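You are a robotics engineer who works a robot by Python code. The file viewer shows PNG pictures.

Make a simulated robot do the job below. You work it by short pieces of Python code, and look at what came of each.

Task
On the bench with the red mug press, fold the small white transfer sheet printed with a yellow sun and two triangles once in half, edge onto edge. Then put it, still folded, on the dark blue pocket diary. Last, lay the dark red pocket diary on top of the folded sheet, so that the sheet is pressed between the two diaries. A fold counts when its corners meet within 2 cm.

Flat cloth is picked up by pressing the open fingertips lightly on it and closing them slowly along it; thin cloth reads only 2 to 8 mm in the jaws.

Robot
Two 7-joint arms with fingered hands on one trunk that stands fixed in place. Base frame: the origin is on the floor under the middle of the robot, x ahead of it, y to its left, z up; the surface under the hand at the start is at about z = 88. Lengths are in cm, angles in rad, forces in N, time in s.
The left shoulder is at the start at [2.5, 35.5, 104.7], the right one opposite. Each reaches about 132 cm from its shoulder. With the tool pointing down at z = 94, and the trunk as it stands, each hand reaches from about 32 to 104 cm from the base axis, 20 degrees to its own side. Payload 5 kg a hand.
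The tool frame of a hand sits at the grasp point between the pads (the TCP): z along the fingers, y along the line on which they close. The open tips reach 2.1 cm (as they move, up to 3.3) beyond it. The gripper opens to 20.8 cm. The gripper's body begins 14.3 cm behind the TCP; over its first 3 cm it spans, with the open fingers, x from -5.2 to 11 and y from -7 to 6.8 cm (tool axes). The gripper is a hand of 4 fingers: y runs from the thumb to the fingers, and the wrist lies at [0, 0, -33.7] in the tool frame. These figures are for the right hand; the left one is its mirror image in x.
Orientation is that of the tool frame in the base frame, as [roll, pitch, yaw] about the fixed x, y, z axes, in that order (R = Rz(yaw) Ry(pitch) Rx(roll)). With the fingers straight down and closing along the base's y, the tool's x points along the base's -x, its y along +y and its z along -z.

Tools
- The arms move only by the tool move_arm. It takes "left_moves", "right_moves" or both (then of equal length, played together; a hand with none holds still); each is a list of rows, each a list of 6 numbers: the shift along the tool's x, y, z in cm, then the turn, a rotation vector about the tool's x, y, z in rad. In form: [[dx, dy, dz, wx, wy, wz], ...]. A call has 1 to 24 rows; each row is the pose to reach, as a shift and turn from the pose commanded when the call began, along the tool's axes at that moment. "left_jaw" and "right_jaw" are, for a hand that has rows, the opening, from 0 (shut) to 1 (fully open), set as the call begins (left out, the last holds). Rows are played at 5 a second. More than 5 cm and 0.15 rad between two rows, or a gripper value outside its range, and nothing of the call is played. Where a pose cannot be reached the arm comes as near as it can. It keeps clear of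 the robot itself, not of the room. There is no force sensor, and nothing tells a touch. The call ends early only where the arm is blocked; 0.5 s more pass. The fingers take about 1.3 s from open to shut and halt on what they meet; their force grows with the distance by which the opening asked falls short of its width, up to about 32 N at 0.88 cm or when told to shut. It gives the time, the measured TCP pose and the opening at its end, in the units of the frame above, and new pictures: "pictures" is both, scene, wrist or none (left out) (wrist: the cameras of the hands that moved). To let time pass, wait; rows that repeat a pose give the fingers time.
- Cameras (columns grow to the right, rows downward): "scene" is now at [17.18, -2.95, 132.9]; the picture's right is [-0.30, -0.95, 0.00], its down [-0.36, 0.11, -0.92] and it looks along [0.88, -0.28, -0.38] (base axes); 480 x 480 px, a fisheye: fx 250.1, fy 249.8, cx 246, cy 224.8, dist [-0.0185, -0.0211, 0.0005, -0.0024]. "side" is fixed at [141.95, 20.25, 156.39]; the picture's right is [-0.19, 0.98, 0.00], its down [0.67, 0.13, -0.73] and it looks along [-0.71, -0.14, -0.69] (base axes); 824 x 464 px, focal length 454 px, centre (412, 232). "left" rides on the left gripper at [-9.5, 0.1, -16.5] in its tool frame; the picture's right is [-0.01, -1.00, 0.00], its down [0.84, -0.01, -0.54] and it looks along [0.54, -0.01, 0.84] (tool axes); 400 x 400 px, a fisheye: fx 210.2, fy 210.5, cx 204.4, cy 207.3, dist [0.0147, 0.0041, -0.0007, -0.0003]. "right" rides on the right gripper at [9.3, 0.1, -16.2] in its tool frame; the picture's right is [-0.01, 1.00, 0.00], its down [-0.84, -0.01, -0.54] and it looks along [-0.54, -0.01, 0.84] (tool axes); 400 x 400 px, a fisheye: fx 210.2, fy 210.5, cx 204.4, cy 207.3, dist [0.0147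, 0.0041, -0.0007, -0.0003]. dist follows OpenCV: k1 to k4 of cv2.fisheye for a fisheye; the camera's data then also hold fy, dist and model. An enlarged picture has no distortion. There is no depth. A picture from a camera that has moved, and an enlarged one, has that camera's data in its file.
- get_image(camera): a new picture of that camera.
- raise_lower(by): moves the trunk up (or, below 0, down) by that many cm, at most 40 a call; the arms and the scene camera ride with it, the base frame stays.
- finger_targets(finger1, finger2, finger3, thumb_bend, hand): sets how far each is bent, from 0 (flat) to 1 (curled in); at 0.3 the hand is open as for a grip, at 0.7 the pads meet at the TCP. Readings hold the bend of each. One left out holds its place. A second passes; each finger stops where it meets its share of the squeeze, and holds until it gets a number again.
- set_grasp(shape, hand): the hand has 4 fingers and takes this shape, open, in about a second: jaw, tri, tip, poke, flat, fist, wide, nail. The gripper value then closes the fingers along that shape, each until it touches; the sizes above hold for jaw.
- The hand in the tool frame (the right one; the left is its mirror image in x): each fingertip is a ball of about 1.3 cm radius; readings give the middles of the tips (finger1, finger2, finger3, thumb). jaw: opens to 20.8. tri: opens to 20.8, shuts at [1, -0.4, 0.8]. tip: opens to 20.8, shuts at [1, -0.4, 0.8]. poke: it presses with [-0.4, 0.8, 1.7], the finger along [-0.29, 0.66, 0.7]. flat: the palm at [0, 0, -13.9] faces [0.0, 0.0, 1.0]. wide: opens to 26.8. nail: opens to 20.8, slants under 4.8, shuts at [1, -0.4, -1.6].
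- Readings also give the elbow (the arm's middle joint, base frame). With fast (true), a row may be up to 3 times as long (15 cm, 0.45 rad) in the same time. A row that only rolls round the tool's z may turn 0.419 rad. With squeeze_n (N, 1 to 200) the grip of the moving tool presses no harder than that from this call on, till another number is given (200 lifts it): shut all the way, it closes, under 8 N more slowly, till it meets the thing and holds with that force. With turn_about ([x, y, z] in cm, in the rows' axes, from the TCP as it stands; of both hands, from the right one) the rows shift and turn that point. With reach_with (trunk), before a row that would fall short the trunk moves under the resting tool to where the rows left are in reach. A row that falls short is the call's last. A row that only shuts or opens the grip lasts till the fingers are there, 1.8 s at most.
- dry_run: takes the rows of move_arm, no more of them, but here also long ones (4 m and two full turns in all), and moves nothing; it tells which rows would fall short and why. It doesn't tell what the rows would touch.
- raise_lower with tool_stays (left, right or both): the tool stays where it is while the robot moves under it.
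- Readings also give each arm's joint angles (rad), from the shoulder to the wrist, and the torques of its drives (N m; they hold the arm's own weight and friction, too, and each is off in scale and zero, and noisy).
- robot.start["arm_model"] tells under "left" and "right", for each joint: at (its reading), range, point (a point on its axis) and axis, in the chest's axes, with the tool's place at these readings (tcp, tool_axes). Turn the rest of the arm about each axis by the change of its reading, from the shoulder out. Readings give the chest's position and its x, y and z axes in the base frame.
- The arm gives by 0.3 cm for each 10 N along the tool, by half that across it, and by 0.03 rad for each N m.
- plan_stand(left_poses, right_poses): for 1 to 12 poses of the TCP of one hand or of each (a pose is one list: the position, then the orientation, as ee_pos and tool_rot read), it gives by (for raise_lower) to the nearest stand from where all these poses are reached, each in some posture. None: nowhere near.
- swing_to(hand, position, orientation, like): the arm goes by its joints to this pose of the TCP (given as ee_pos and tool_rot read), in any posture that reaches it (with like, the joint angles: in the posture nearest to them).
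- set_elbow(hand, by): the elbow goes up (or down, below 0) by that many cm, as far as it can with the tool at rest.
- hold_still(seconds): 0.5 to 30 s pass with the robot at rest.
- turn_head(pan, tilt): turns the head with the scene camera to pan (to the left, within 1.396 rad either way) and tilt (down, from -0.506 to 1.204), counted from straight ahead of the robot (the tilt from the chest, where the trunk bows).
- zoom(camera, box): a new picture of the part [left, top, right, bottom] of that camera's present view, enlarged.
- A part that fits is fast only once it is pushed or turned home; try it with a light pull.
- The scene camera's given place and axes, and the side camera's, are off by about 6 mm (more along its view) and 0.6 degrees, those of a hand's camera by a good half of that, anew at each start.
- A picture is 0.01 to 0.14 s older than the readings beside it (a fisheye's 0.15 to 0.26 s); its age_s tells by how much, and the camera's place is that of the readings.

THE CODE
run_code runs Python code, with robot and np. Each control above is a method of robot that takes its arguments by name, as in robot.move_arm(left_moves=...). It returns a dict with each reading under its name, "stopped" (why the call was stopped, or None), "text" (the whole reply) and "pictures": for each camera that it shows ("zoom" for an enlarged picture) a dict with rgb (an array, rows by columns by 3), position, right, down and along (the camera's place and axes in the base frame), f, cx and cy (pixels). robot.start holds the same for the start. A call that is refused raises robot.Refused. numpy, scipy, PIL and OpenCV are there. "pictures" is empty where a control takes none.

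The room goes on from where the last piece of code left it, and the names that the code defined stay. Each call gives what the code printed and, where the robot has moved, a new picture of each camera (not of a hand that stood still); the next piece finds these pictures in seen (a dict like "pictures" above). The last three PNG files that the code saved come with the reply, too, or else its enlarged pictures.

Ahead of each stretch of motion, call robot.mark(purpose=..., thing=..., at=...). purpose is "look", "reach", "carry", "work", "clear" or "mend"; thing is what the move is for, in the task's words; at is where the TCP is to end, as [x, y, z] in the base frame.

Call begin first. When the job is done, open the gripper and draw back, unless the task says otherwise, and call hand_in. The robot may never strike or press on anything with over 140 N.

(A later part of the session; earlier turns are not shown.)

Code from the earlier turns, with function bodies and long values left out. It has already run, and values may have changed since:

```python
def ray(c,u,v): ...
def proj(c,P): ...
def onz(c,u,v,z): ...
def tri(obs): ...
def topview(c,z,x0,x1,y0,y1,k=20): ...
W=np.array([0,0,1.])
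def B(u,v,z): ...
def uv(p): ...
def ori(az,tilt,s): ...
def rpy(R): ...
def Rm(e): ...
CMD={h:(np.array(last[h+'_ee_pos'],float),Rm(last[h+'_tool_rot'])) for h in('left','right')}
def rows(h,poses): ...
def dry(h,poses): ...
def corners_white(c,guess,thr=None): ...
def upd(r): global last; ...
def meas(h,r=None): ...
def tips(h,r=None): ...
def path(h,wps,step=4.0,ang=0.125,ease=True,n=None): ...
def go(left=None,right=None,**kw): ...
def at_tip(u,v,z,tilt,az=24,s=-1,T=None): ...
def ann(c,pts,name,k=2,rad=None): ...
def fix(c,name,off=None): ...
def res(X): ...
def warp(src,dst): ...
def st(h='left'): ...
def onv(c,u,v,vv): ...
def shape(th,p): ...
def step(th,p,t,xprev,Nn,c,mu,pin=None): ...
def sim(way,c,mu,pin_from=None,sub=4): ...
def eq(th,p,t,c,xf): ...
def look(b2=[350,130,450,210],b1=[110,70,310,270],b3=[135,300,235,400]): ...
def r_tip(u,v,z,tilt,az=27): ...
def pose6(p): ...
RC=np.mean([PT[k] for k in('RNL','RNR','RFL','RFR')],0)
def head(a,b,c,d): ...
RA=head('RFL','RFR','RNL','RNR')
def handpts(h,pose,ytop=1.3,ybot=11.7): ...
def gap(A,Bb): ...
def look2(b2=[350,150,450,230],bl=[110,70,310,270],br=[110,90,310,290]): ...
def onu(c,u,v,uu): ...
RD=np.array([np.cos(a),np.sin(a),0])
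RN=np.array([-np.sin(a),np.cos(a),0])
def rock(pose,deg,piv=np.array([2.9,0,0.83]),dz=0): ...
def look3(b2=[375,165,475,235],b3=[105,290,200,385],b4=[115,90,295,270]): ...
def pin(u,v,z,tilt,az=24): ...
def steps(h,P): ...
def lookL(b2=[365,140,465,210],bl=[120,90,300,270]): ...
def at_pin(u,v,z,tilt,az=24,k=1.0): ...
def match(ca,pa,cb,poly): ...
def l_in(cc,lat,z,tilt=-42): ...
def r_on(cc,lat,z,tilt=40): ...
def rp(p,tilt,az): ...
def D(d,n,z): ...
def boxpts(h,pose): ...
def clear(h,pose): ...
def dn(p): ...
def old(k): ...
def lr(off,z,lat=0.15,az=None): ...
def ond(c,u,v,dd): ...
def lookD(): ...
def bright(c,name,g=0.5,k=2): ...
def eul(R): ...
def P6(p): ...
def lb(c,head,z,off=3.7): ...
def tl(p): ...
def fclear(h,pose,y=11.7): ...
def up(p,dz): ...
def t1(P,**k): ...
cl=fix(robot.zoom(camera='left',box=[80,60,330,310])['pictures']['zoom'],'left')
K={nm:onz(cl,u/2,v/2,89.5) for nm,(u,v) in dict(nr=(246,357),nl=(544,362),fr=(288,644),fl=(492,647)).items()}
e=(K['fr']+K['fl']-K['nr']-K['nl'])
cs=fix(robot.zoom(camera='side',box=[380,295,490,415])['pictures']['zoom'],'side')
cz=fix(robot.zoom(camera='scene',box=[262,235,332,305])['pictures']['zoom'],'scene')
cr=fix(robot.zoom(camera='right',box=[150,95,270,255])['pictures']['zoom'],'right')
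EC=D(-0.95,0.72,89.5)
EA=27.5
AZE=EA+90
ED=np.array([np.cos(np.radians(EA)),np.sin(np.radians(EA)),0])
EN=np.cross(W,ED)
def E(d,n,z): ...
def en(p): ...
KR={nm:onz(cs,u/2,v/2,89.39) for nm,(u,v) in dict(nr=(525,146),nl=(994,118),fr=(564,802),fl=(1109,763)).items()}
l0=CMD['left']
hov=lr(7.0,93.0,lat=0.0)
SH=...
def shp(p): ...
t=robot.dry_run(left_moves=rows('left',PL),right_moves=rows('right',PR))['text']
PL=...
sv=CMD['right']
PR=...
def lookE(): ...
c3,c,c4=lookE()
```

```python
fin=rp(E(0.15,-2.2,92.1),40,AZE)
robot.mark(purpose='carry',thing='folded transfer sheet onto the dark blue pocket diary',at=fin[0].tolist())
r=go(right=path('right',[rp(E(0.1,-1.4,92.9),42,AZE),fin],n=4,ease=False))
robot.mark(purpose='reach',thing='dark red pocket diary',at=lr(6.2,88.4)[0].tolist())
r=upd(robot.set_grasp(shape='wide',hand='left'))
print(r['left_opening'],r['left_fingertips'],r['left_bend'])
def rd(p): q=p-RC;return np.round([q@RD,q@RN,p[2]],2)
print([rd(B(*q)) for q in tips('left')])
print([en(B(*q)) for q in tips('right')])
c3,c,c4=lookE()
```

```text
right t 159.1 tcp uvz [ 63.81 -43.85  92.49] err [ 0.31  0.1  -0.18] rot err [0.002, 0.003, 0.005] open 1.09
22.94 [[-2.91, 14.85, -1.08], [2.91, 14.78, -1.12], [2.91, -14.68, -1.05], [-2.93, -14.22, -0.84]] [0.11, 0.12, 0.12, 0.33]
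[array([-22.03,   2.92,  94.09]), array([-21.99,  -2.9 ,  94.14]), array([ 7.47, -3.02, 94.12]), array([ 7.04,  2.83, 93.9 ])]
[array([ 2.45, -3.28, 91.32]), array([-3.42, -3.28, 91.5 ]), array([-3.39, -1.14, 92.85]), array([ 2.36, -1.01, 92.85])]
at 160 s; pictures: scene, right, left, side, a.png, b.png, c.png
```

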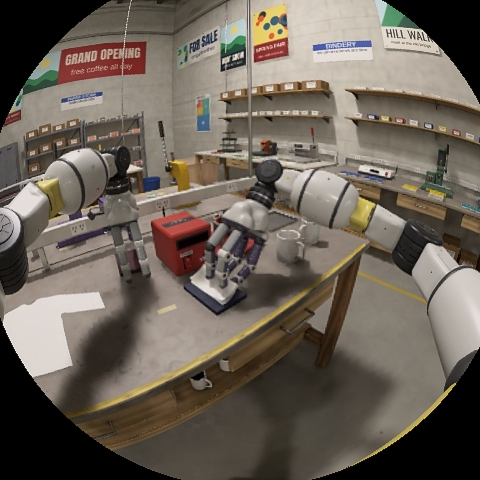

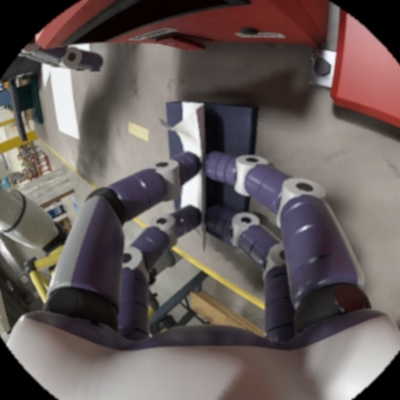

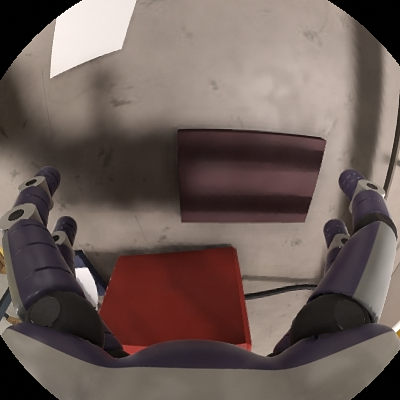

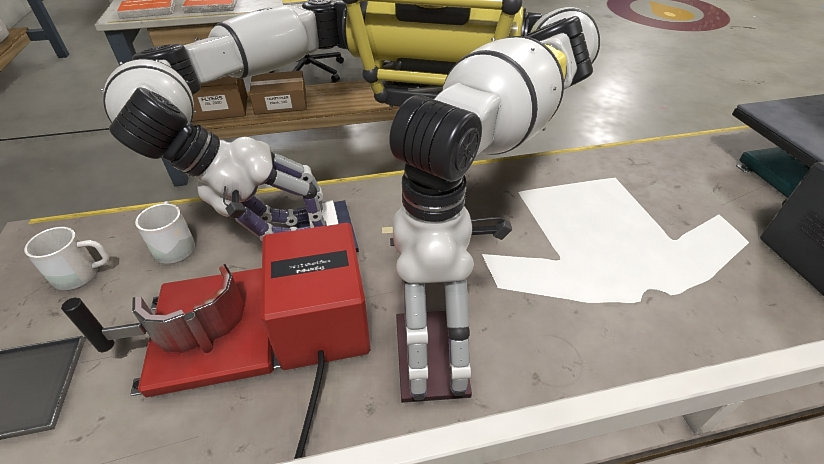

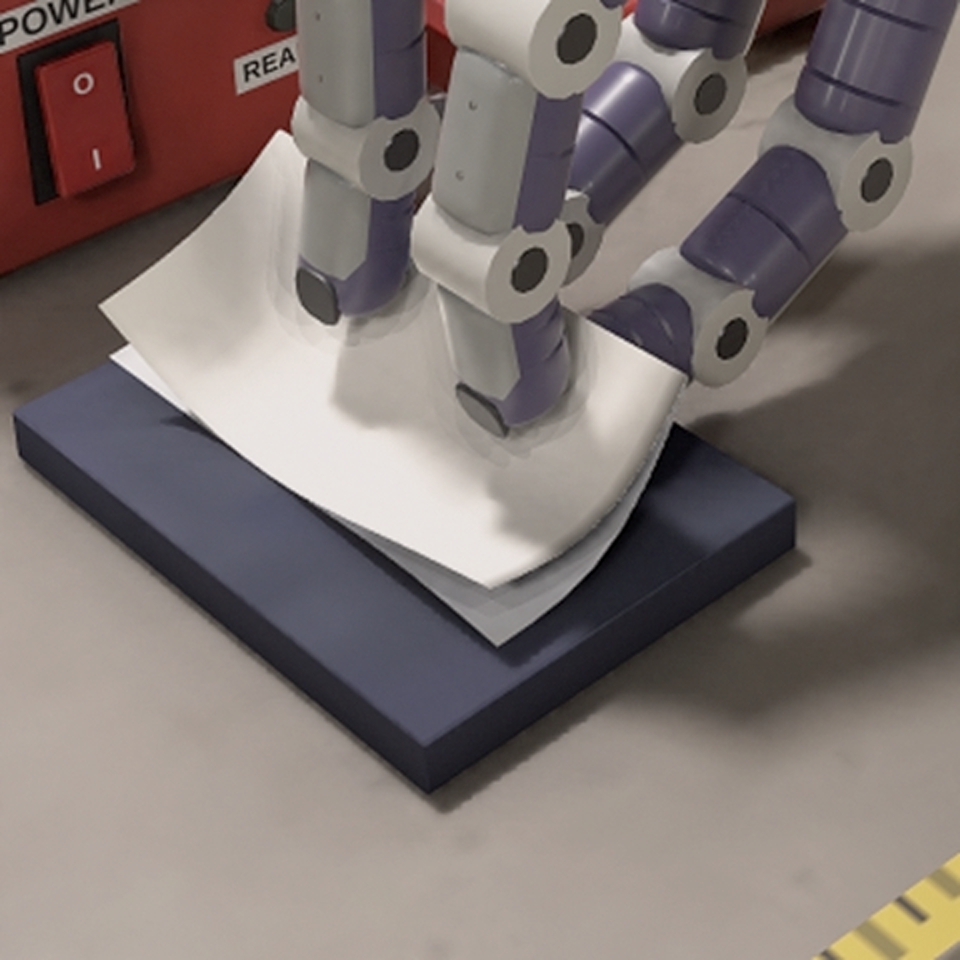

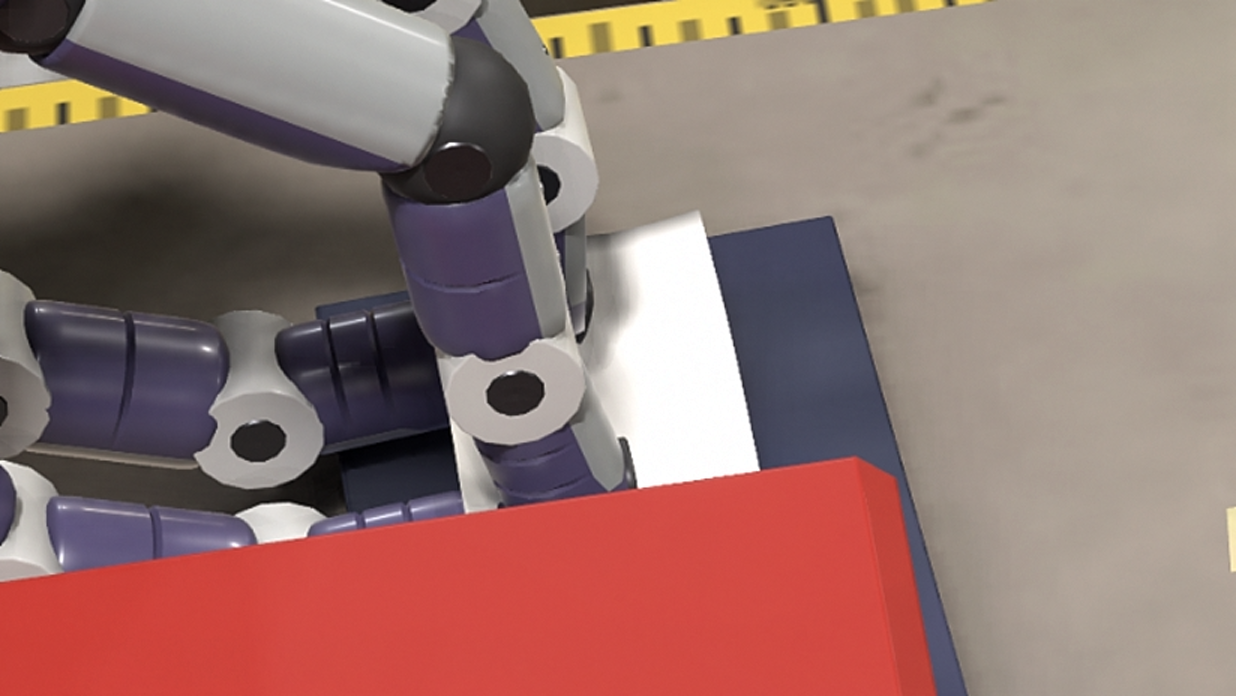

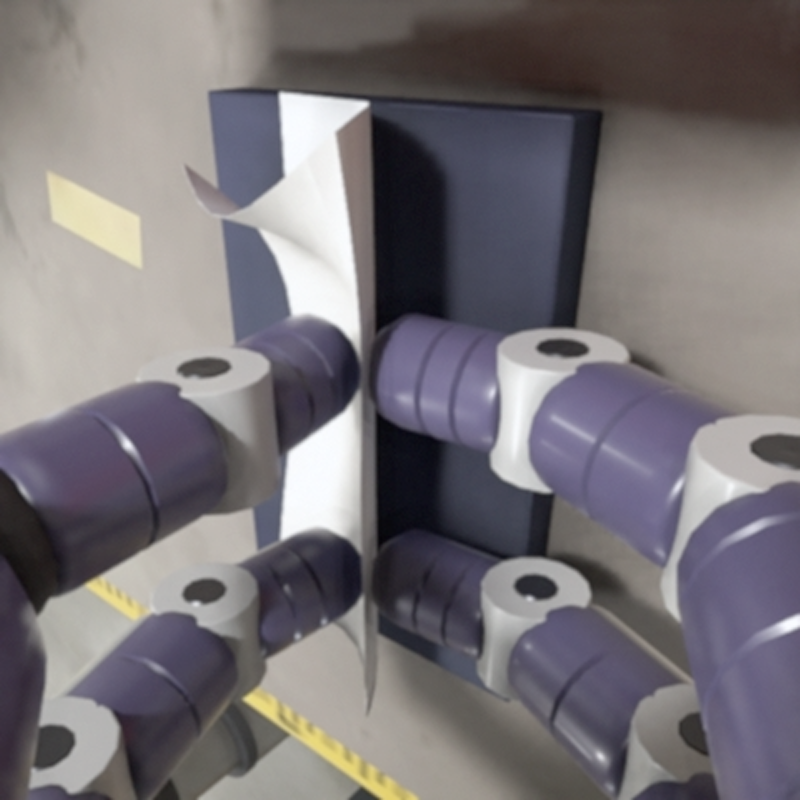

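```python
for nm,o in dict(topnear=[(c3,492/2,587/2),(c,699/1.5,211/1.5)],topfar=[(c3,99/2,305/2),(c4,185/2,164/2)],botfar=[(c3,110/2,356/2),(c4,281/2,93/2)],foldfar=[(c3,279/2,130/2),(c4,338/2,131/2)],foldnear=[(c3,688/2,378/2),(c4,368/2,716/2)]).items():
    p,e=tri(o);print(nm,en(p),e)
print('botnear',en(onz(c3,499/2,646/2,89.9)),'mid',en(onz(c3,270/2,475/2,89.6)))
print('blue',en(onz(c3,14/2,414/2,89.5)),en(onz(c3,428/2,745/2,89.5)),en(onz(c3,795/2,500/2,89.5)),en(onz(c4,210/2,92/2,89.5)),en(onz(c4,573/2,112/2,89.5)))
r=robot.zoom(camera='left',box=[160,90,380,270]);cl=fix(r['pictures']['zoom'],'left');bright(cl,'a.png',0.7)
print(r.get('left_fingertips'),r.get('left_opening'))
for off in (6.2,5.9,5.6,5.3):
    print(off,dry('left',[lr(off+0.3,90.5,0),lr(off,88.2,0)])['text'][:160])
```

```text
topnear [-7.06  2.7  91.27] [0.0, 0.0]
topfar [ 6.44  3.54 92.23] [0.12, 0.12]
botfar [ 7.81  2.67 89.62] [0.08, 0.08]
foldfar [ 7.72 -2.88 93.73] [0.15, 0.15]
foldnear [-6.98 -3.26 93.51] [0.03, 0.03]
botnear [-7.32  2.8  89.9 ] mid [ 1.27  2.62 89.6 ]
blue [ 7.74  5.54 89.5 ] [-8.18  5.47 89.5 ] [-8.11 -5.46 89.5 ] [ 7.66  5.44 89.5 ] [ 7.72 -5.44 89.5 ]
None None
6.2 every row is in reach
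left fingertips at the last pose, as now bent (base frame): [[80.6, 13.2, 89.4], [82.2, 7.6, 89.4], [110.7, 15.4, 89.4], [109.0, 21.1, 89.
5.9 every row is in reach
left fingertips at the last pose, as now bent (base frame): [[80.9, 13.3, 89.4], [82.5, 7.7, 89.4], [111.0, 15.5, 89.4], [109.3, 21.1, 89.
5.6 every row is in reach
left fingertips at the last pose, as now bent (base frame): [[81.2, 13.3, 89.4], [82.8, 7.8, 89.4], [111.3, 15.6, 89.4], [109.6, 21.2, 89.
5.3 every row is in reach
left fingertips at the last pose, as now bent (base frame): [[81.5, 13.4, 89.4], [83.1, 7.9, 89.4], [111.6, 15.6, 89.4], [109.9, 21.3, 89.
at 160 s; pictures: scene, side, a.png
```

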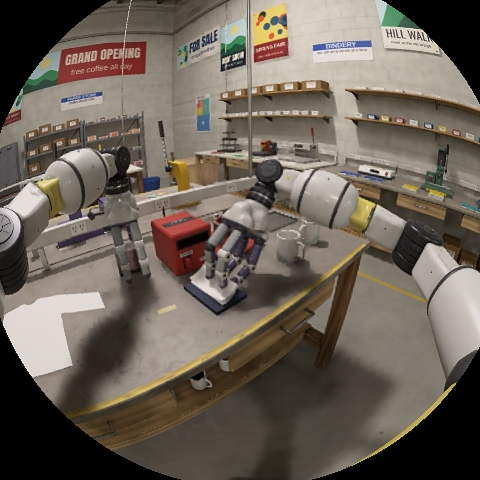

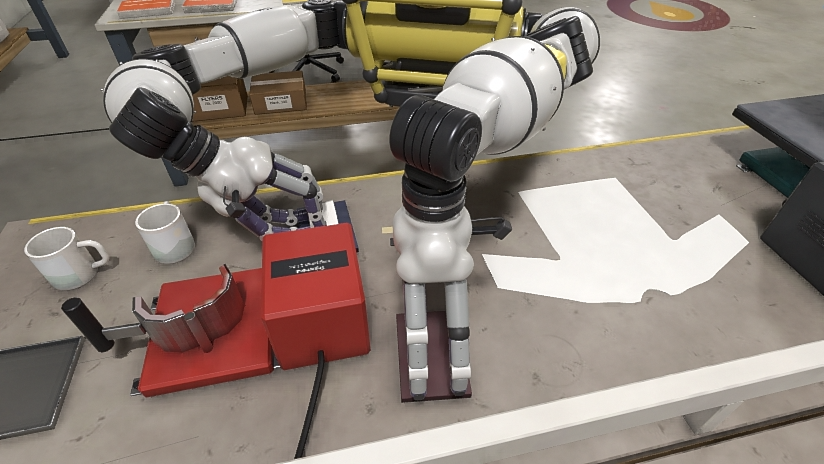

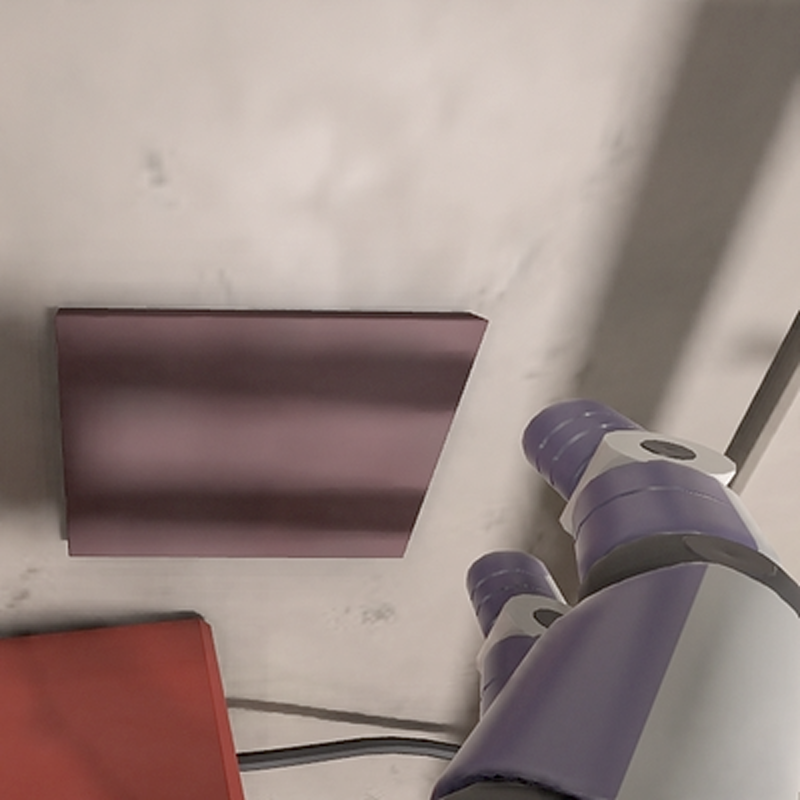

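```python
KR={nm:rd(onz(cl,u/2,v/2,89.39)) for nm,(u,v) in dict(fl=(488,320),fr=(404,557),nl=(57,317),nr=(69,555)).items()};print(KR)
far=(KR['fl'][0]+KR['fr'][0])/2;lat=np.mean([k[1] for k in KR.values()]);print(far,lat)
off0=14.75-(far+1.3+0.6)-0.26;print('off0',off0)
if off0>5.2:
    lt=lat+0.08
    P=path('left',[lr(off0+0.3,90.6,lt),lr(off0,88.9,lt),lr(off0+0.5,88.35,lt)],n=5,ease=False)
    sv=CMD['left'];CMD['left']=P[-1]
    P+=path('left',[lr(off0+6.6,88.3,lt)],n=6);CMD['left']=P[-1]
    P+=path('left',[lr(off0+5.0,89.5,lt),lr(off0+1.7,90.2,lt)],n=4,ease=False);CMD['left']=sv
    print(steps('left',P));t=dry('left',P)['text'];print(t[:100])
    if 'short' not in t:
        robot.mark(purpose='reach',thing='dark red pocket diary',at=P[-1][0].tolist())
        r=go(left=P)
        print([rd(B(*q)) for q in tips('left')],rd(meas('left')[0]))
        cl=fix(robot.zoom(camera='left',box=[70,60,340,300])['pictures']['zoom'],'left');bright(cl,'a.png',0.7)
```

```text
{'fl': array([ 6.81,  5.35, 89.39]), 'fr': array([ 6.96, -5.79, 89.39]), 'nl': array([-9.34,  5.25, 89.39]), 'nr': array([-9.38, -5.79, 89.39])}
6.885 -0.2450000000000001
off0 5.705
(np.float64(1.41), 0.0)
every row is in reach
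left fingertips at the last pose, as now bent (base frame): [[79.5, 12.7, 91.4
left t 164.5 tcp uvz [ 92.14 -25.79  90.46] err [ 0.03 -0.05  0.26] rot err [-0.002, -0.001, -0.002] open 26.77
[array([-22.22,   2.73,  91.53]), array([-22.16,  -3.09,  91.57]), array([ 7.42, -3.09, 91.57]), array([ 7.35,  2.84, 91.97])] [-7.37 -0.21 90.46]
at 164 s; pictures: scene, left, side, a.png
```

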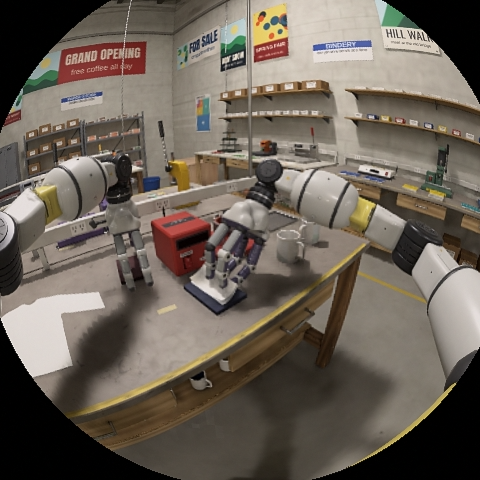

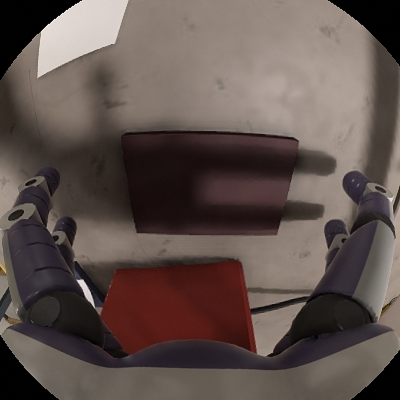

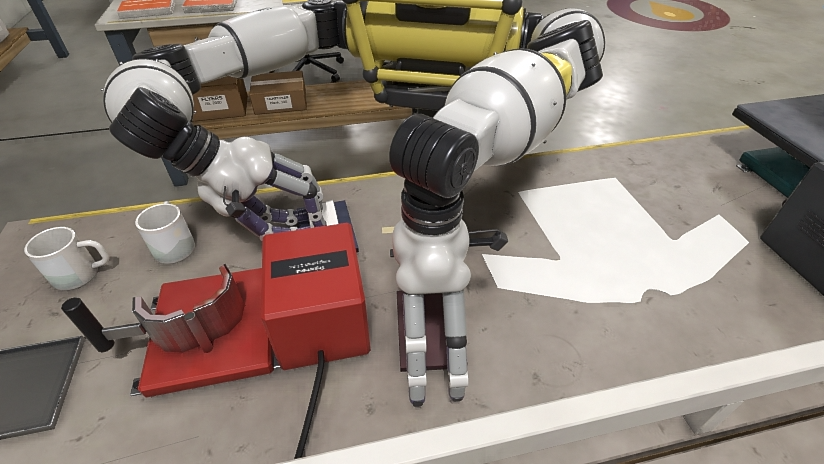

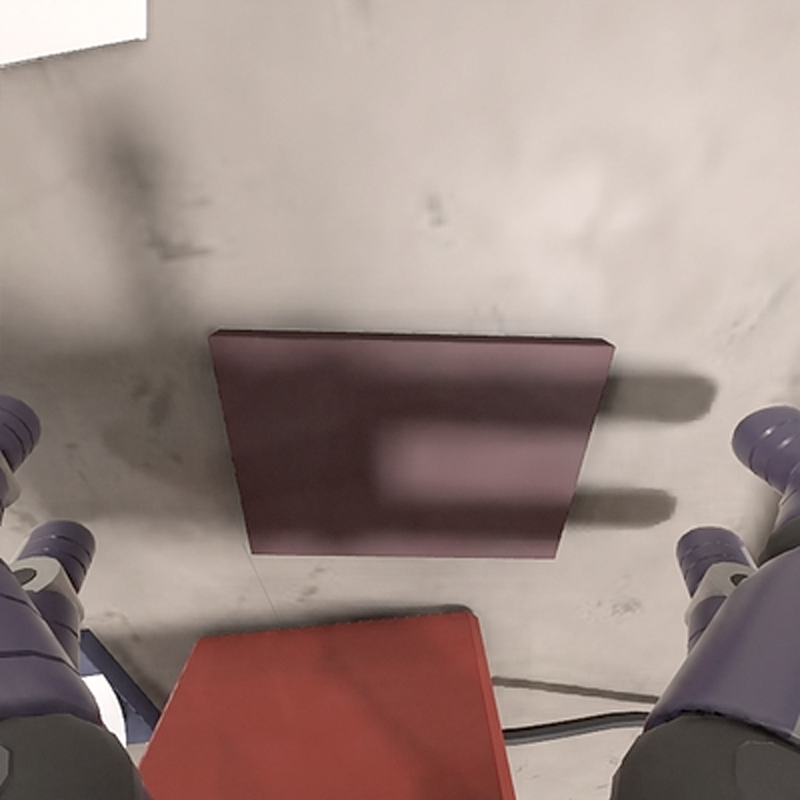

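```python
KR={nm:rd(onz(cl,u/2,v/2,89.39)) for nm,(u,v) in dict(fl=(615,347),fr=(555,558),nl=(208,338),nr=(252,553)).items()};print(KR)
cR=np.mean(list(KR.values()),0);print(cR)
gR=lr(-cR[0],90.0,cR[1]+0.05)
robot.mark(purpose='reach',thing='dark red pocket diary',at=gR[0].tolist())
r=go(left=[gR]*6,left_jaw=0.45,squeeze_n=20)
print([rd(B(*q)) for q in tips('left')],rd(meas('left')[0]));st('left')
cl=fix(robot.zoom(camera='left',box=[70,60,340,300])['pictures']['zoom'],'left');bright(cl,'a.png',0.7)
cs=fix(robot.zoom(camera='side',box=[385,325,485,395])['pictures']['zoom'],'side');bright(cs,'b.png',0.8,1.5)
```

```text
{'fl': array([ 1.65,  5.48, 89.39]), 'fr': array([ 1.6 , -5.59, 89.39]), 'nl': array([-14.55,   5.59,  89.39]), 'nr': array([-14.61,  -5.39,  89.39])}
[-6.48  0.02 89.39]
left t 166.1 tcp uvz [ 92.92 -25.58  90.17] err [-0.15  0.06  0.17] rot err [-0.001, 0.001, -0.002] open 18.01
[array([-16.3 ,   3.09,  89.32]), array([-16.42,  -2.78,  89.37]), array([ 3.06, -2.76, 89.32]), array([ 3.88,  3.09, 89.23])] [-6.63  0.11 90.17]
[0.38, 0.37, 0.38, 0.33] [[-2.97, 9.67, 0.86], [2.9, 9.78, 0.82], [2.85, -9.7, 0.84], [-3.0, -10.51, 0.92]] tq [75.76, -1.83, 7.74, -8.59, 0.69, -0.91, 0.8]
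[[ 83.81 -21.18  89.32]
 [ 82.81 -26.97  89.37]
 [102.07 -29.87  89.32]
 [103.76 -24.21  89.23]]
at 166 s; pictures: scene, left, side, a.png, b.png
```

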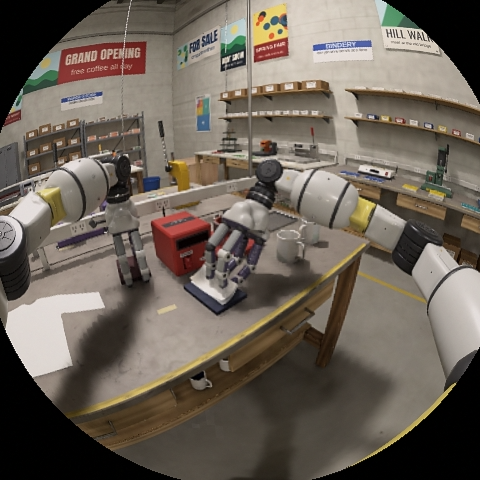

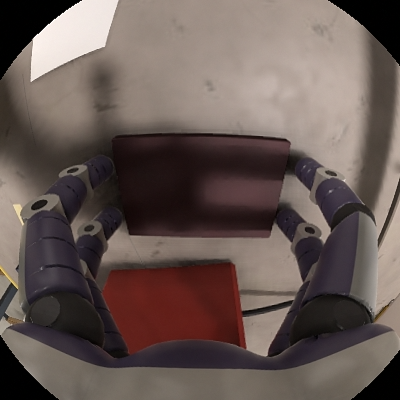

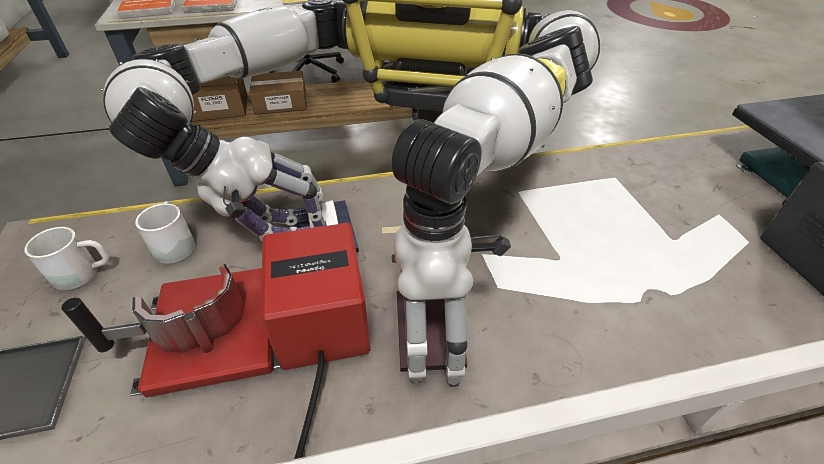

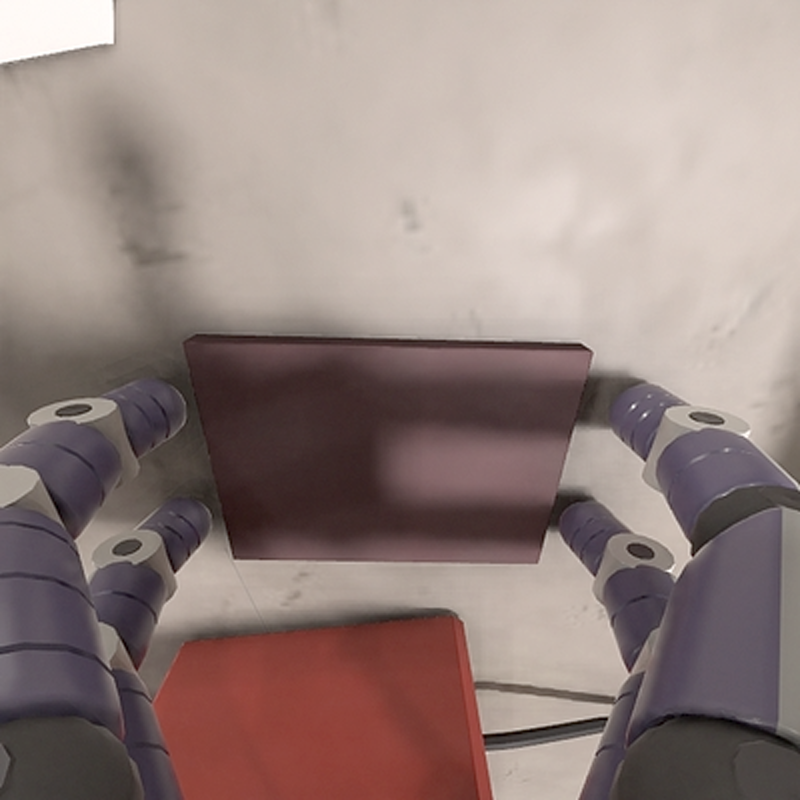

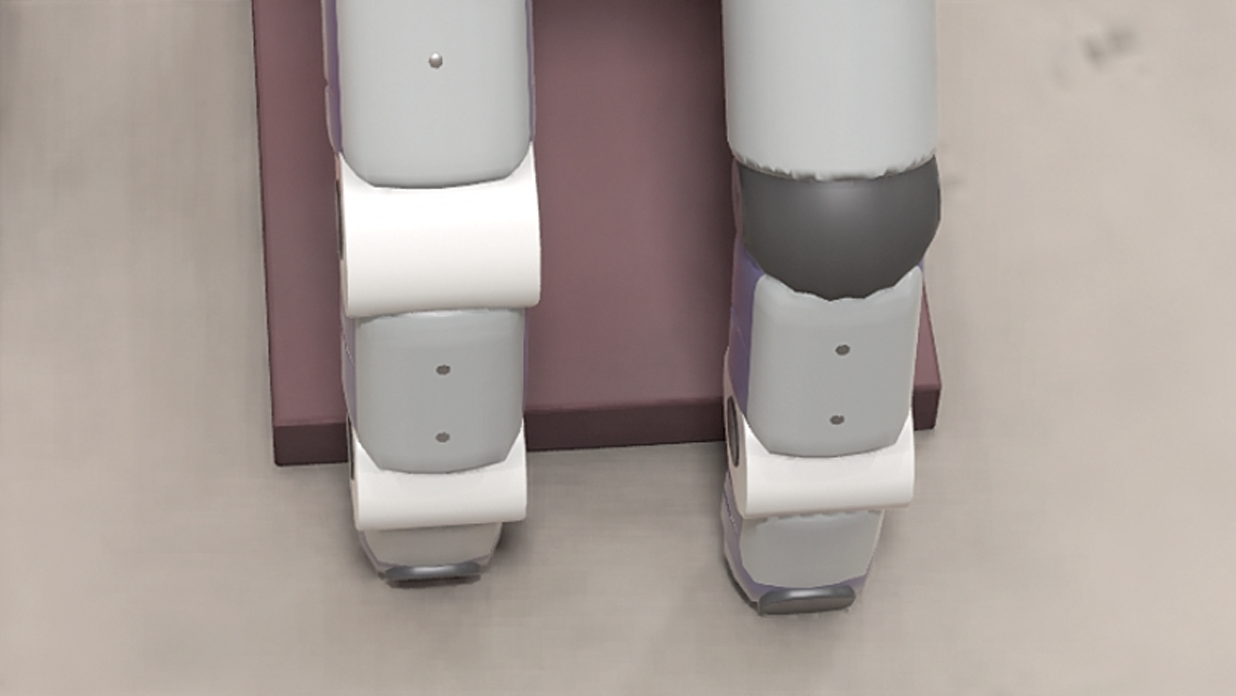

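```python
gR=lr(-cR[0]-0.1,90.22,cR[1])
r=go(left=[gR]*3,left_jaw=0.42)
print([rd(B(*q)) for q in tips('left')],rd(meas('left')[0]));st('left')
cl=fix(robot.zoom(camera='left',box=[70,60,340,300])['pictures']['zoom'],'left');bright(cl,'a.png',0.7)
cs=fix(robot.zoom(camera='side',box=[385,325,485,395])['pictures']['zoom'],'side');bright(cs,'b.png',0.8,1.5)
```

```text
left t 167.2 tcp uvz [ 93.08 -25.82  90.25] err [-0.07 -0.12  0.03] rot err [0.001, 0.002, -0.002] open 15.33
[array([-15.18,   2.79,  89.37]), array([-15.14,  -2.95,  89.56]), array([ 2.79, -3.06, 89.42]), array([ 2.8 ,  2.89, 89.38])] [-6.43 -0.11 90.25]
[0.41, 0.41, 0.4, 0.41] [[-2.88, 8.75, 0.9], [2.86, 8.7, 0.7], [2.94, -9.23, 0.81], [-3.01, -9.23, 0.86]] tq [78.19, -1.52, 7.99, -9.72, 0.8, -0.7, 0.84]
[[ 84.87 -21.65  89.37]
 [ 84.05 -27.33  89.56]
 [101.76 -30.13  89.42]
 [102.66 -24.25  89.38]]
at 167 s; pictures: scene, left, side, a.png, b.png
```

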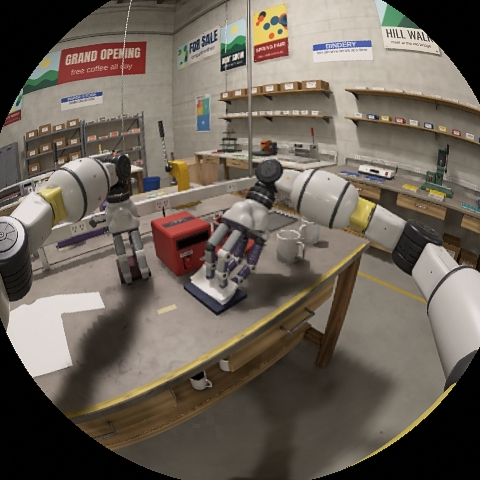

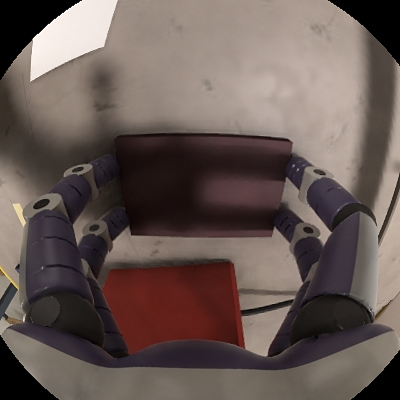

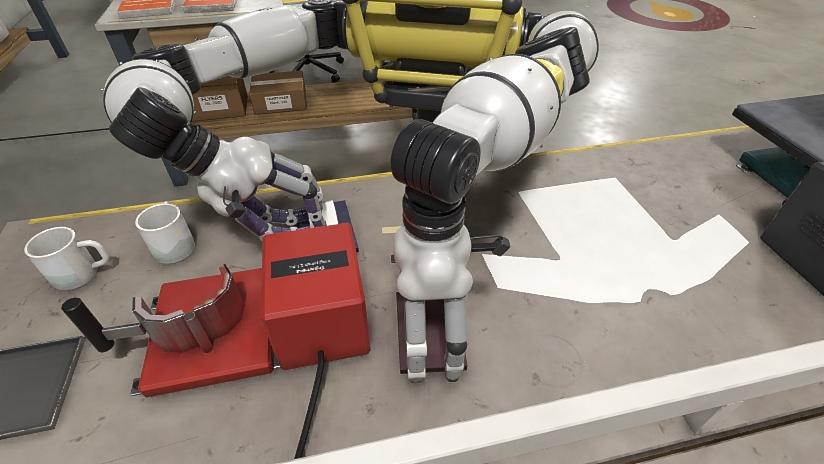

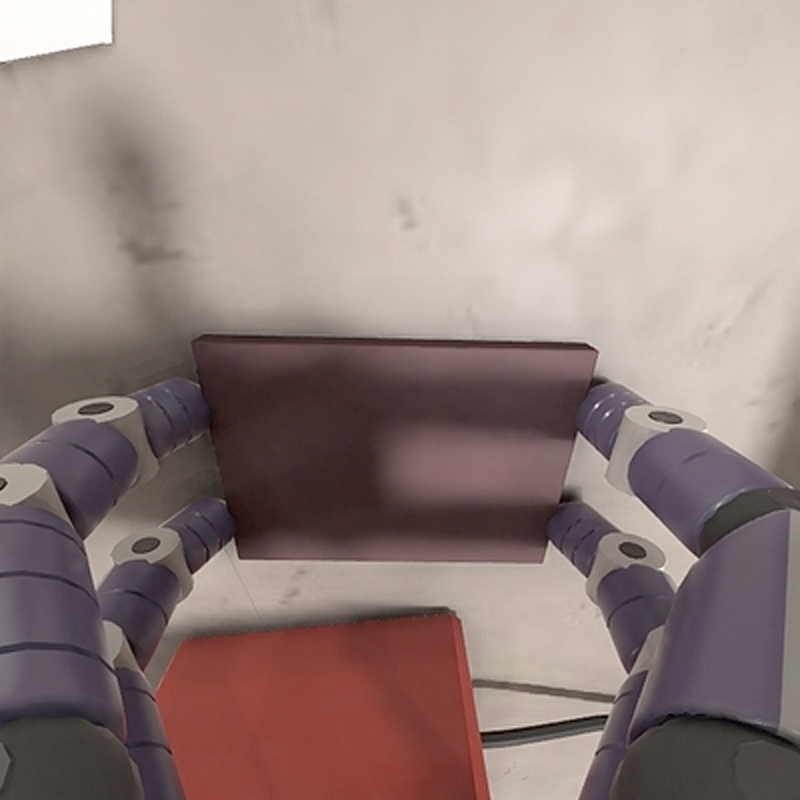

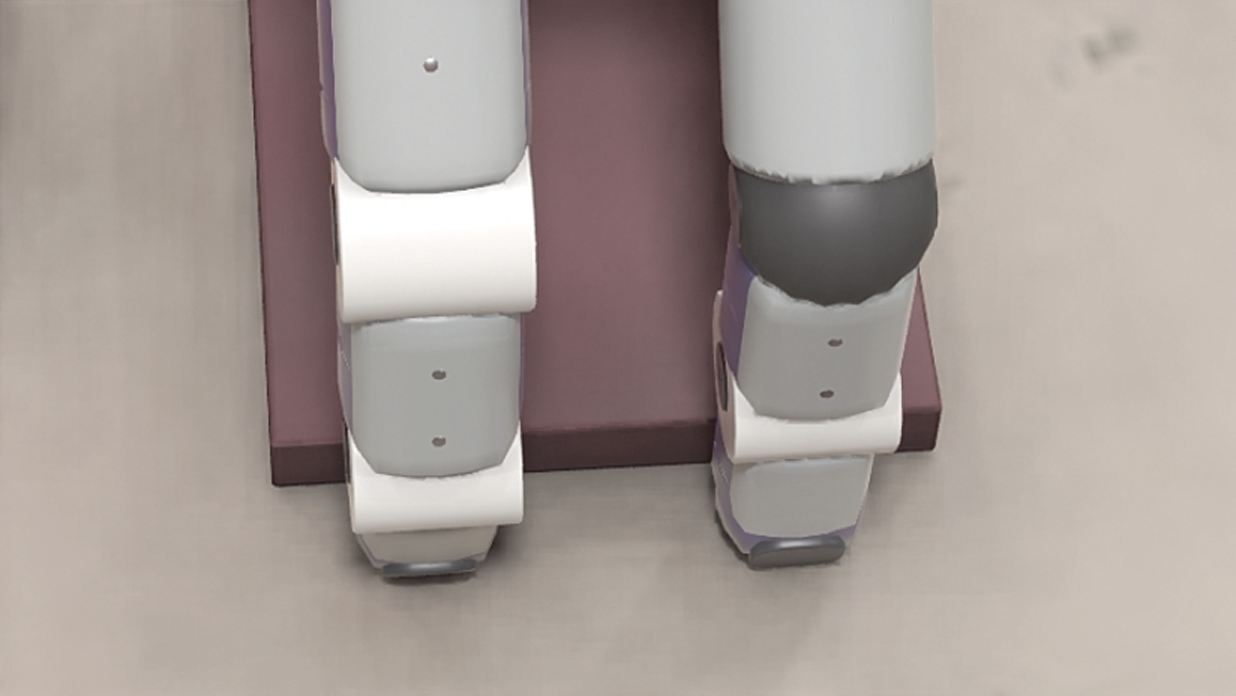

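```python
pL,RL=meas('left')
def onx(c,u,v,x):
    o,d=ray(c,u,v);o=RL.T@(o-pL);d=RL.T@d;return np.round(o+d*(x-o[0])/d[0],2)
for nm,(u,v,x) in dict(thumb_dist=(660,417,-4.3),thumb_dist_out=(710,420,-4.3),f1_dist=(95,408,-4.3),f1_mid=(2,485,-4.3),f3_dist=(634,549,1.5),f3_out=(665,550,1.5)).items(): print(nm,onx(cl,u/2,v/2,x))
print('switch',en(D(12.3,-2.6,92)),en(D(12.7,-0.2,92)),'front',en(B(78.2,-36.5,92)),en(B(78.2,-51.2,92)))
lift=lr(-cR[0]+1.2,93.0,cR[1])
robot.mark(purpose='carry',thing='dark red pocket diary onto the folded sheet',at=E(0,5.8,92).tolist())
r=go(left=path('left',[lr(-cR[0]+0.1,91.0,cR[1]),lift],n=4,ease=False))
st('left')
cl2=fix(robot.zoom(camera='left',box=[70,60,340,300])['pictures']['zoom'],'left');bright(cl2,'a.png',0.7)
cs=fix(robot.zoom(camera='side',box=[385,315,485,385])['pictures']['zoom'],'side');bright(cs,'b.png',0.8,1.5)
```

```text
thumb_dist [-4.3  -9.55 -2.69]
thumb_dist_out [ -4.3  -11.19  -2.9 ]
f1_dist [-4.3  10.08 -2.57]
f1_mid [-4.3   9.43 -7.7 ]
f3_dist [  1.5  -10.38  -2.85]
f3_out [  1.5  -11.67  -2.9 ]
switch [13.52 -1.97 92.  ] [13.67  0.46 92.  ] front [14.48  3.68 92.  ] [ 13.58 -10.99  92.  ]
left t 168.4 tcp uvz [ 91.96 -25.61  93.02] err [ 0.09 -0.1   0.02] rot err [0.001, -0.003, -0.002] open 15.27
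[0.41, 0.41, 0.4, 0.41] [[-2.88, 8.75, 0.9], [2.86, 8.7, 0.7], [2.94, -9.23, 0.81], [-3.01, -9.23, 0.86]] tq [78.42, -0.82, 10.16, -9.1, 0.88, -0.8, 0.89]
[[ 83.75 -21.44  92.1 ]
 [ 82.93 -27.12  92.3 ]
 [100.64 -29.91  92.23]
 [101.55 -24.03  92.18]]
at 168 s; pictures: scene, left, side, a.png, b.png
```

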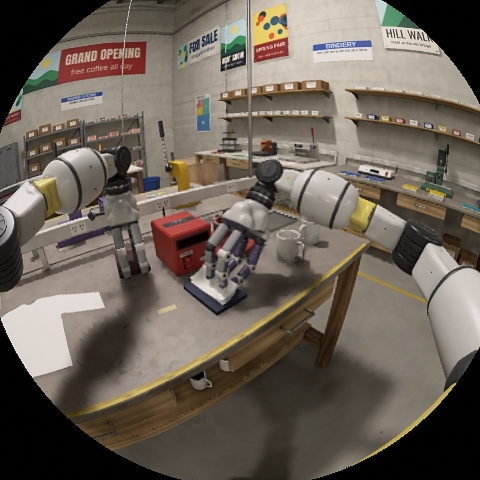

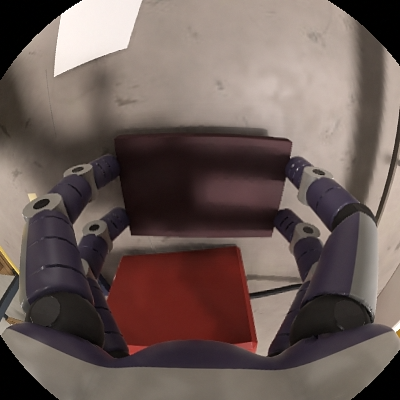

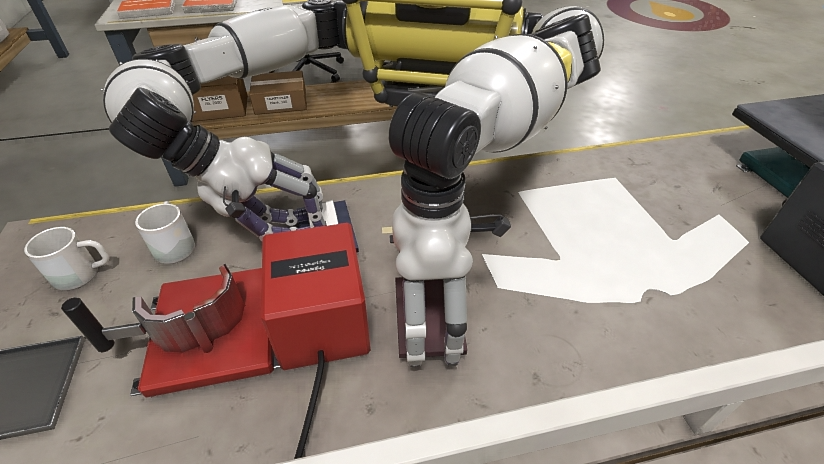

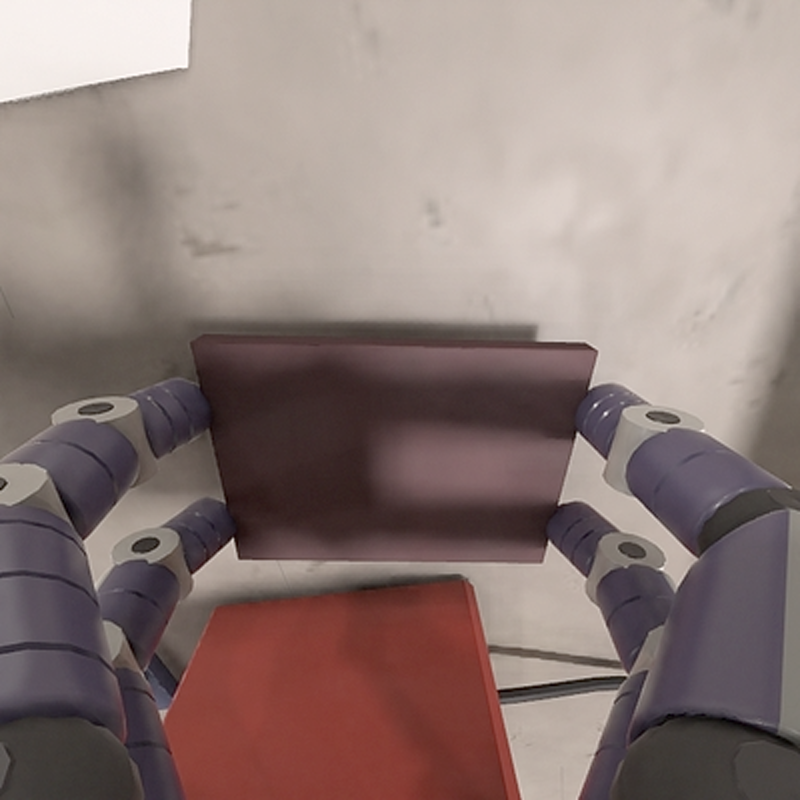

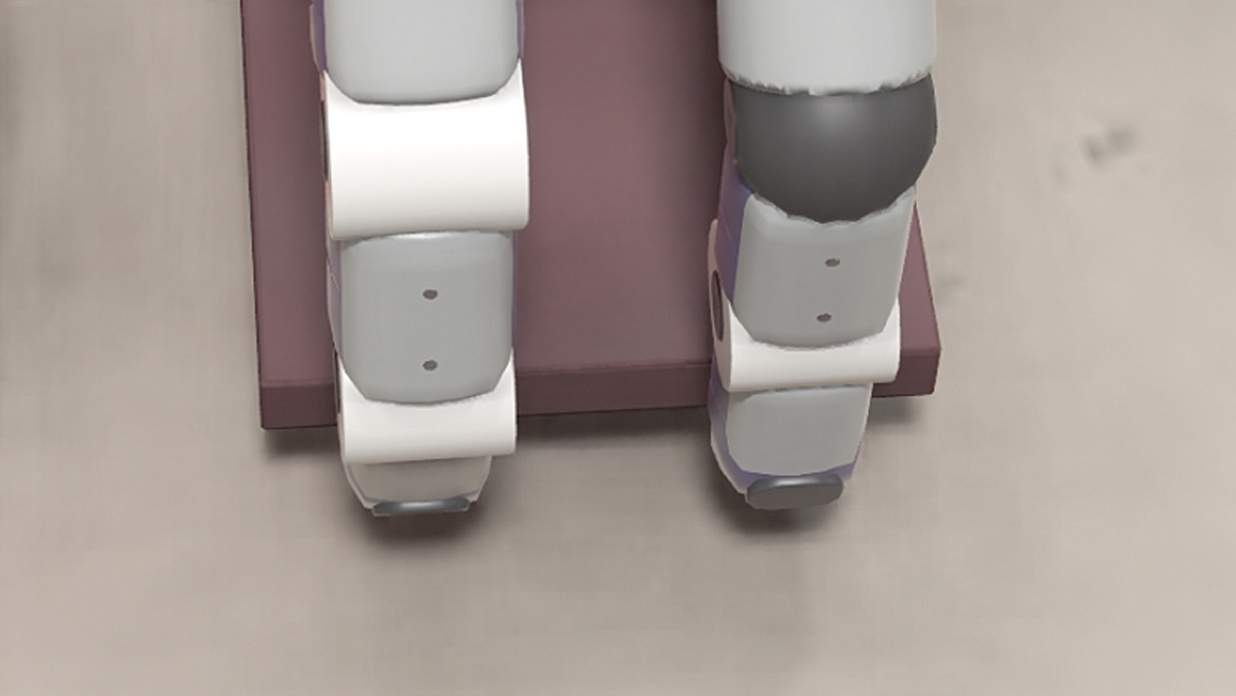

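```python
pL,RL=meas('left')
def onzt(c,u,v,z):
    o,d=ray(c,u,v);o=RL.T@(o-pL);d=RL.T@d;return o+d*(z-o[2])/d[2]
KT={nm:onzt(cl2,u/2,v/2,0.86) for nm,(u,v) in dict(fl=(598,350),fr=(542,562),nl=(191,343),nr=(240,558)).items()}
print({k:np.round(v,2) for k,v in KT.items()})
RT=np.mean(list(KT.values()),0);RT[2]=2.2;e=KT['fl']+KT['fr']-KT['nl']-KT['nr'];skew=np.degrees(np.arctan2(-e[0],-e[1]));print(RT,skew)
def lE(d,n,zb,head=None):
    R=ori((EA if head is None else head)-skew,0,-1);return (E(d,n,zb)-R@RT,R)
def redc(p): return np.array([p[0]+p[1]@np.array([k[0],k[1],2.2]) for k in KT.values()])
print([en(q) for q in redc(lE(0,0,89.8))],en(pL+RL@RT))
pre=lE(-1.2,6.55,92.75)
P=path('left',[lE(17,14.5,93.6,EA-8),lE(4,13,94.2,EA-2),lE(-0.9,9.0,93.6),pre],n=18)
def pclear(q):
    q=np.array([uv(a) for a in q]);lo=np.array([77.2,-51.3,88]);hi=np.array([96.5,-36.4,103.2]);return round(float(np.linalg.norm(np.maximum(np.maximum(lo-q,q-hi),0),axis=1).min()),1)
for p in P:
    k=redc(p);ed=[k[1]+(k[3]-k[1])*s for s in np.linspace(0,1,9)]
    print(en(p[0]),pclear(ed),fclear('left',p,9.6)[0],clear('left',p)[1],round(gap(handpts('left',p,9.6,9.6),handpts('right',CMD['right'],1.3,1.3)),1))
print(steps('left',P),dry('left',P+[lE(0,5.7,89.7)])['text'][:200])
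```

```text
{'fl': array([-5.45, -8.29,  0.86]), 'fr': array([ 5.72, -8.25,  0.86]), 'nl': array([-5.45,  7.95,  0.86]), 'nr': array([5.64, 7.96, 0.86])}
[ 0.11 -0.16  2.2 ] -0.14199488024318377
[array([ 8.12,  5.59, 89.8 ]), array([ 8.11, -5.59, 89.8 ]), array([-8.12,  5.55, 89.8 ]), array([-8.1 , -5.55, 89.8 ])] [29.02 13.56 90.82]
[27.99 13.94 93.26] 4.4 5.7 6.0 18.4
[26.37 14.15 93.78] 4.3 5.7 6.4 17.3
[24.34 14.36 94.37] 4.5 5.7 7.0 16.0
[22.3  14.51 94.9 ] 4.6 5.8 7.5 14.8
[20.26 14.6  95.34] 4.7 5.9 7.8 13.7
[18.21 14.64 95.66] 4.7 5.9 8.1 12.7
[16.16 14.63 95.85] 4.6 5.9 8.2 11.9
[14.01 14.63 96.  ] 4.6 5.9 8.3 11.3
[11.8  14.59 96.14] 4.6 5.9 8.4 11.0
[ 9.59 14.48 96.25] 4.5 5.8 8.4 10.9
[ 7.45 14.22 96.33] 4.2 5.6 8.4 10.3
[ 5.47 13.76 96.38] 3.8 5.2 8.4 9.7
[ 3.71 13.05 96.4 ] 3.7 4.6 8.7 9.0
[ 1.9  12.   96.31] 4.1 4.0 9.1 8.4
[ 0.15 10.63 96.09] 5.2 3.9 9.8 7.9
[-1.09  9.04 95.78] 6.3 4.0 10.4 6.8
[-1.39  7.51 95.28] 6.5 3.9 10.2 5.4
[-1.36  6.66 94.95] 6.4 3.8 10.0 4.6
(np.float64(2.24), 0.017) every row is in reach
left fingertips at the last pose, as now bent (base frame): [[63.2, -8.0, 91.1], [65.8, -13.1, 91.2], [81.7, -4.8, 91.2], [79.0, 0.4, 91.1]]
at 168 s; pictures: scene, side
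```

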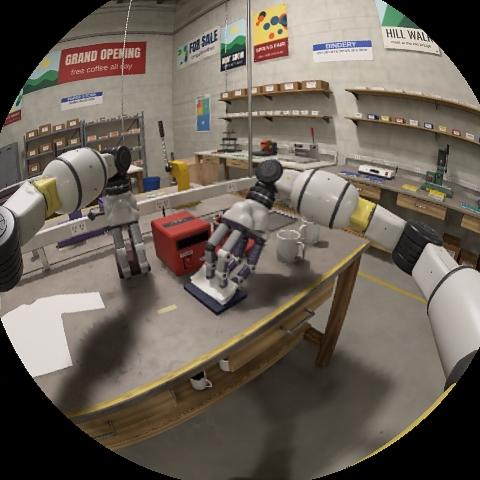

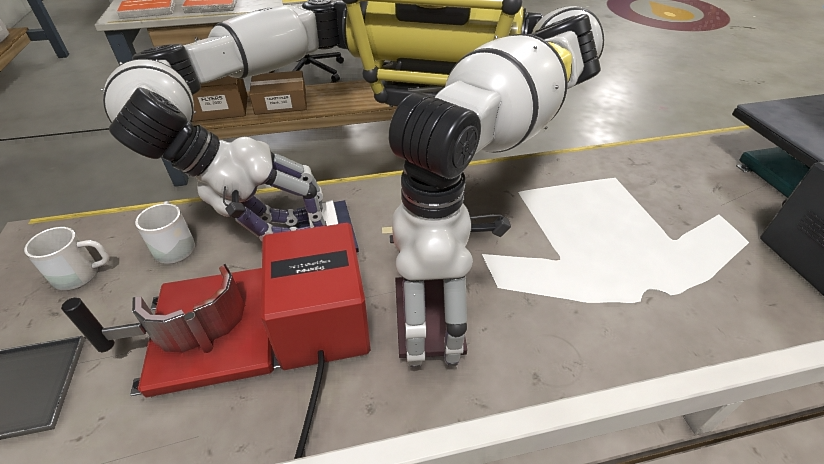

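```python
robot.mark(purpose='carry',thing='dark red pocket diary onto the folded sheet',at=pre[0].tolist())
r=go(left=P)
print([en(q) for q in redc(meas('left'))]);print([en(B(*q)) for q in tips('right')])
def lookE():
    a=fix(robot.zoom(camera='scene',box=[175,255,260,330])['pictures']['zoom'],'scene')
    b=fix(robot.zoom(camera='side',box=[285,180,405,255])['pictures']['zoom'],'side')
    d=fix(robot.zoom(camera='right',box=[110,80,290,270])['pictures']['zoom'],'right')
    bright(a,'a.png',0.8);bright(b,'b.png',1.0,1.5);bright(d,'c.png',0.7)
    return a,b,d
c3,c,c4=lookE()
```

```text
left t 172.5 tcp uvz [ 62.09 -34.65  95.07] err [-0.12 -0.16  0.12] rot err [0.0, 0.006, -0.005] open 15.27
[array([ 6.79, 11.96, 92.84]), array([ 6.73,  0.78, 92.81]), array([-9.44, 11.99, 92.93]), array([-9.48,  0.89, 92.9 ])]
[array([ 2.44, -3.3 , 91.31]), array([-3.43, -3.3 , 91.49]), array([-3.4 , -1.16, 92.85]), array([ 2.36, -1.03, 92.84])]
at 173 s; pictures: scene, left, side, a.png, b.png, c.png
```

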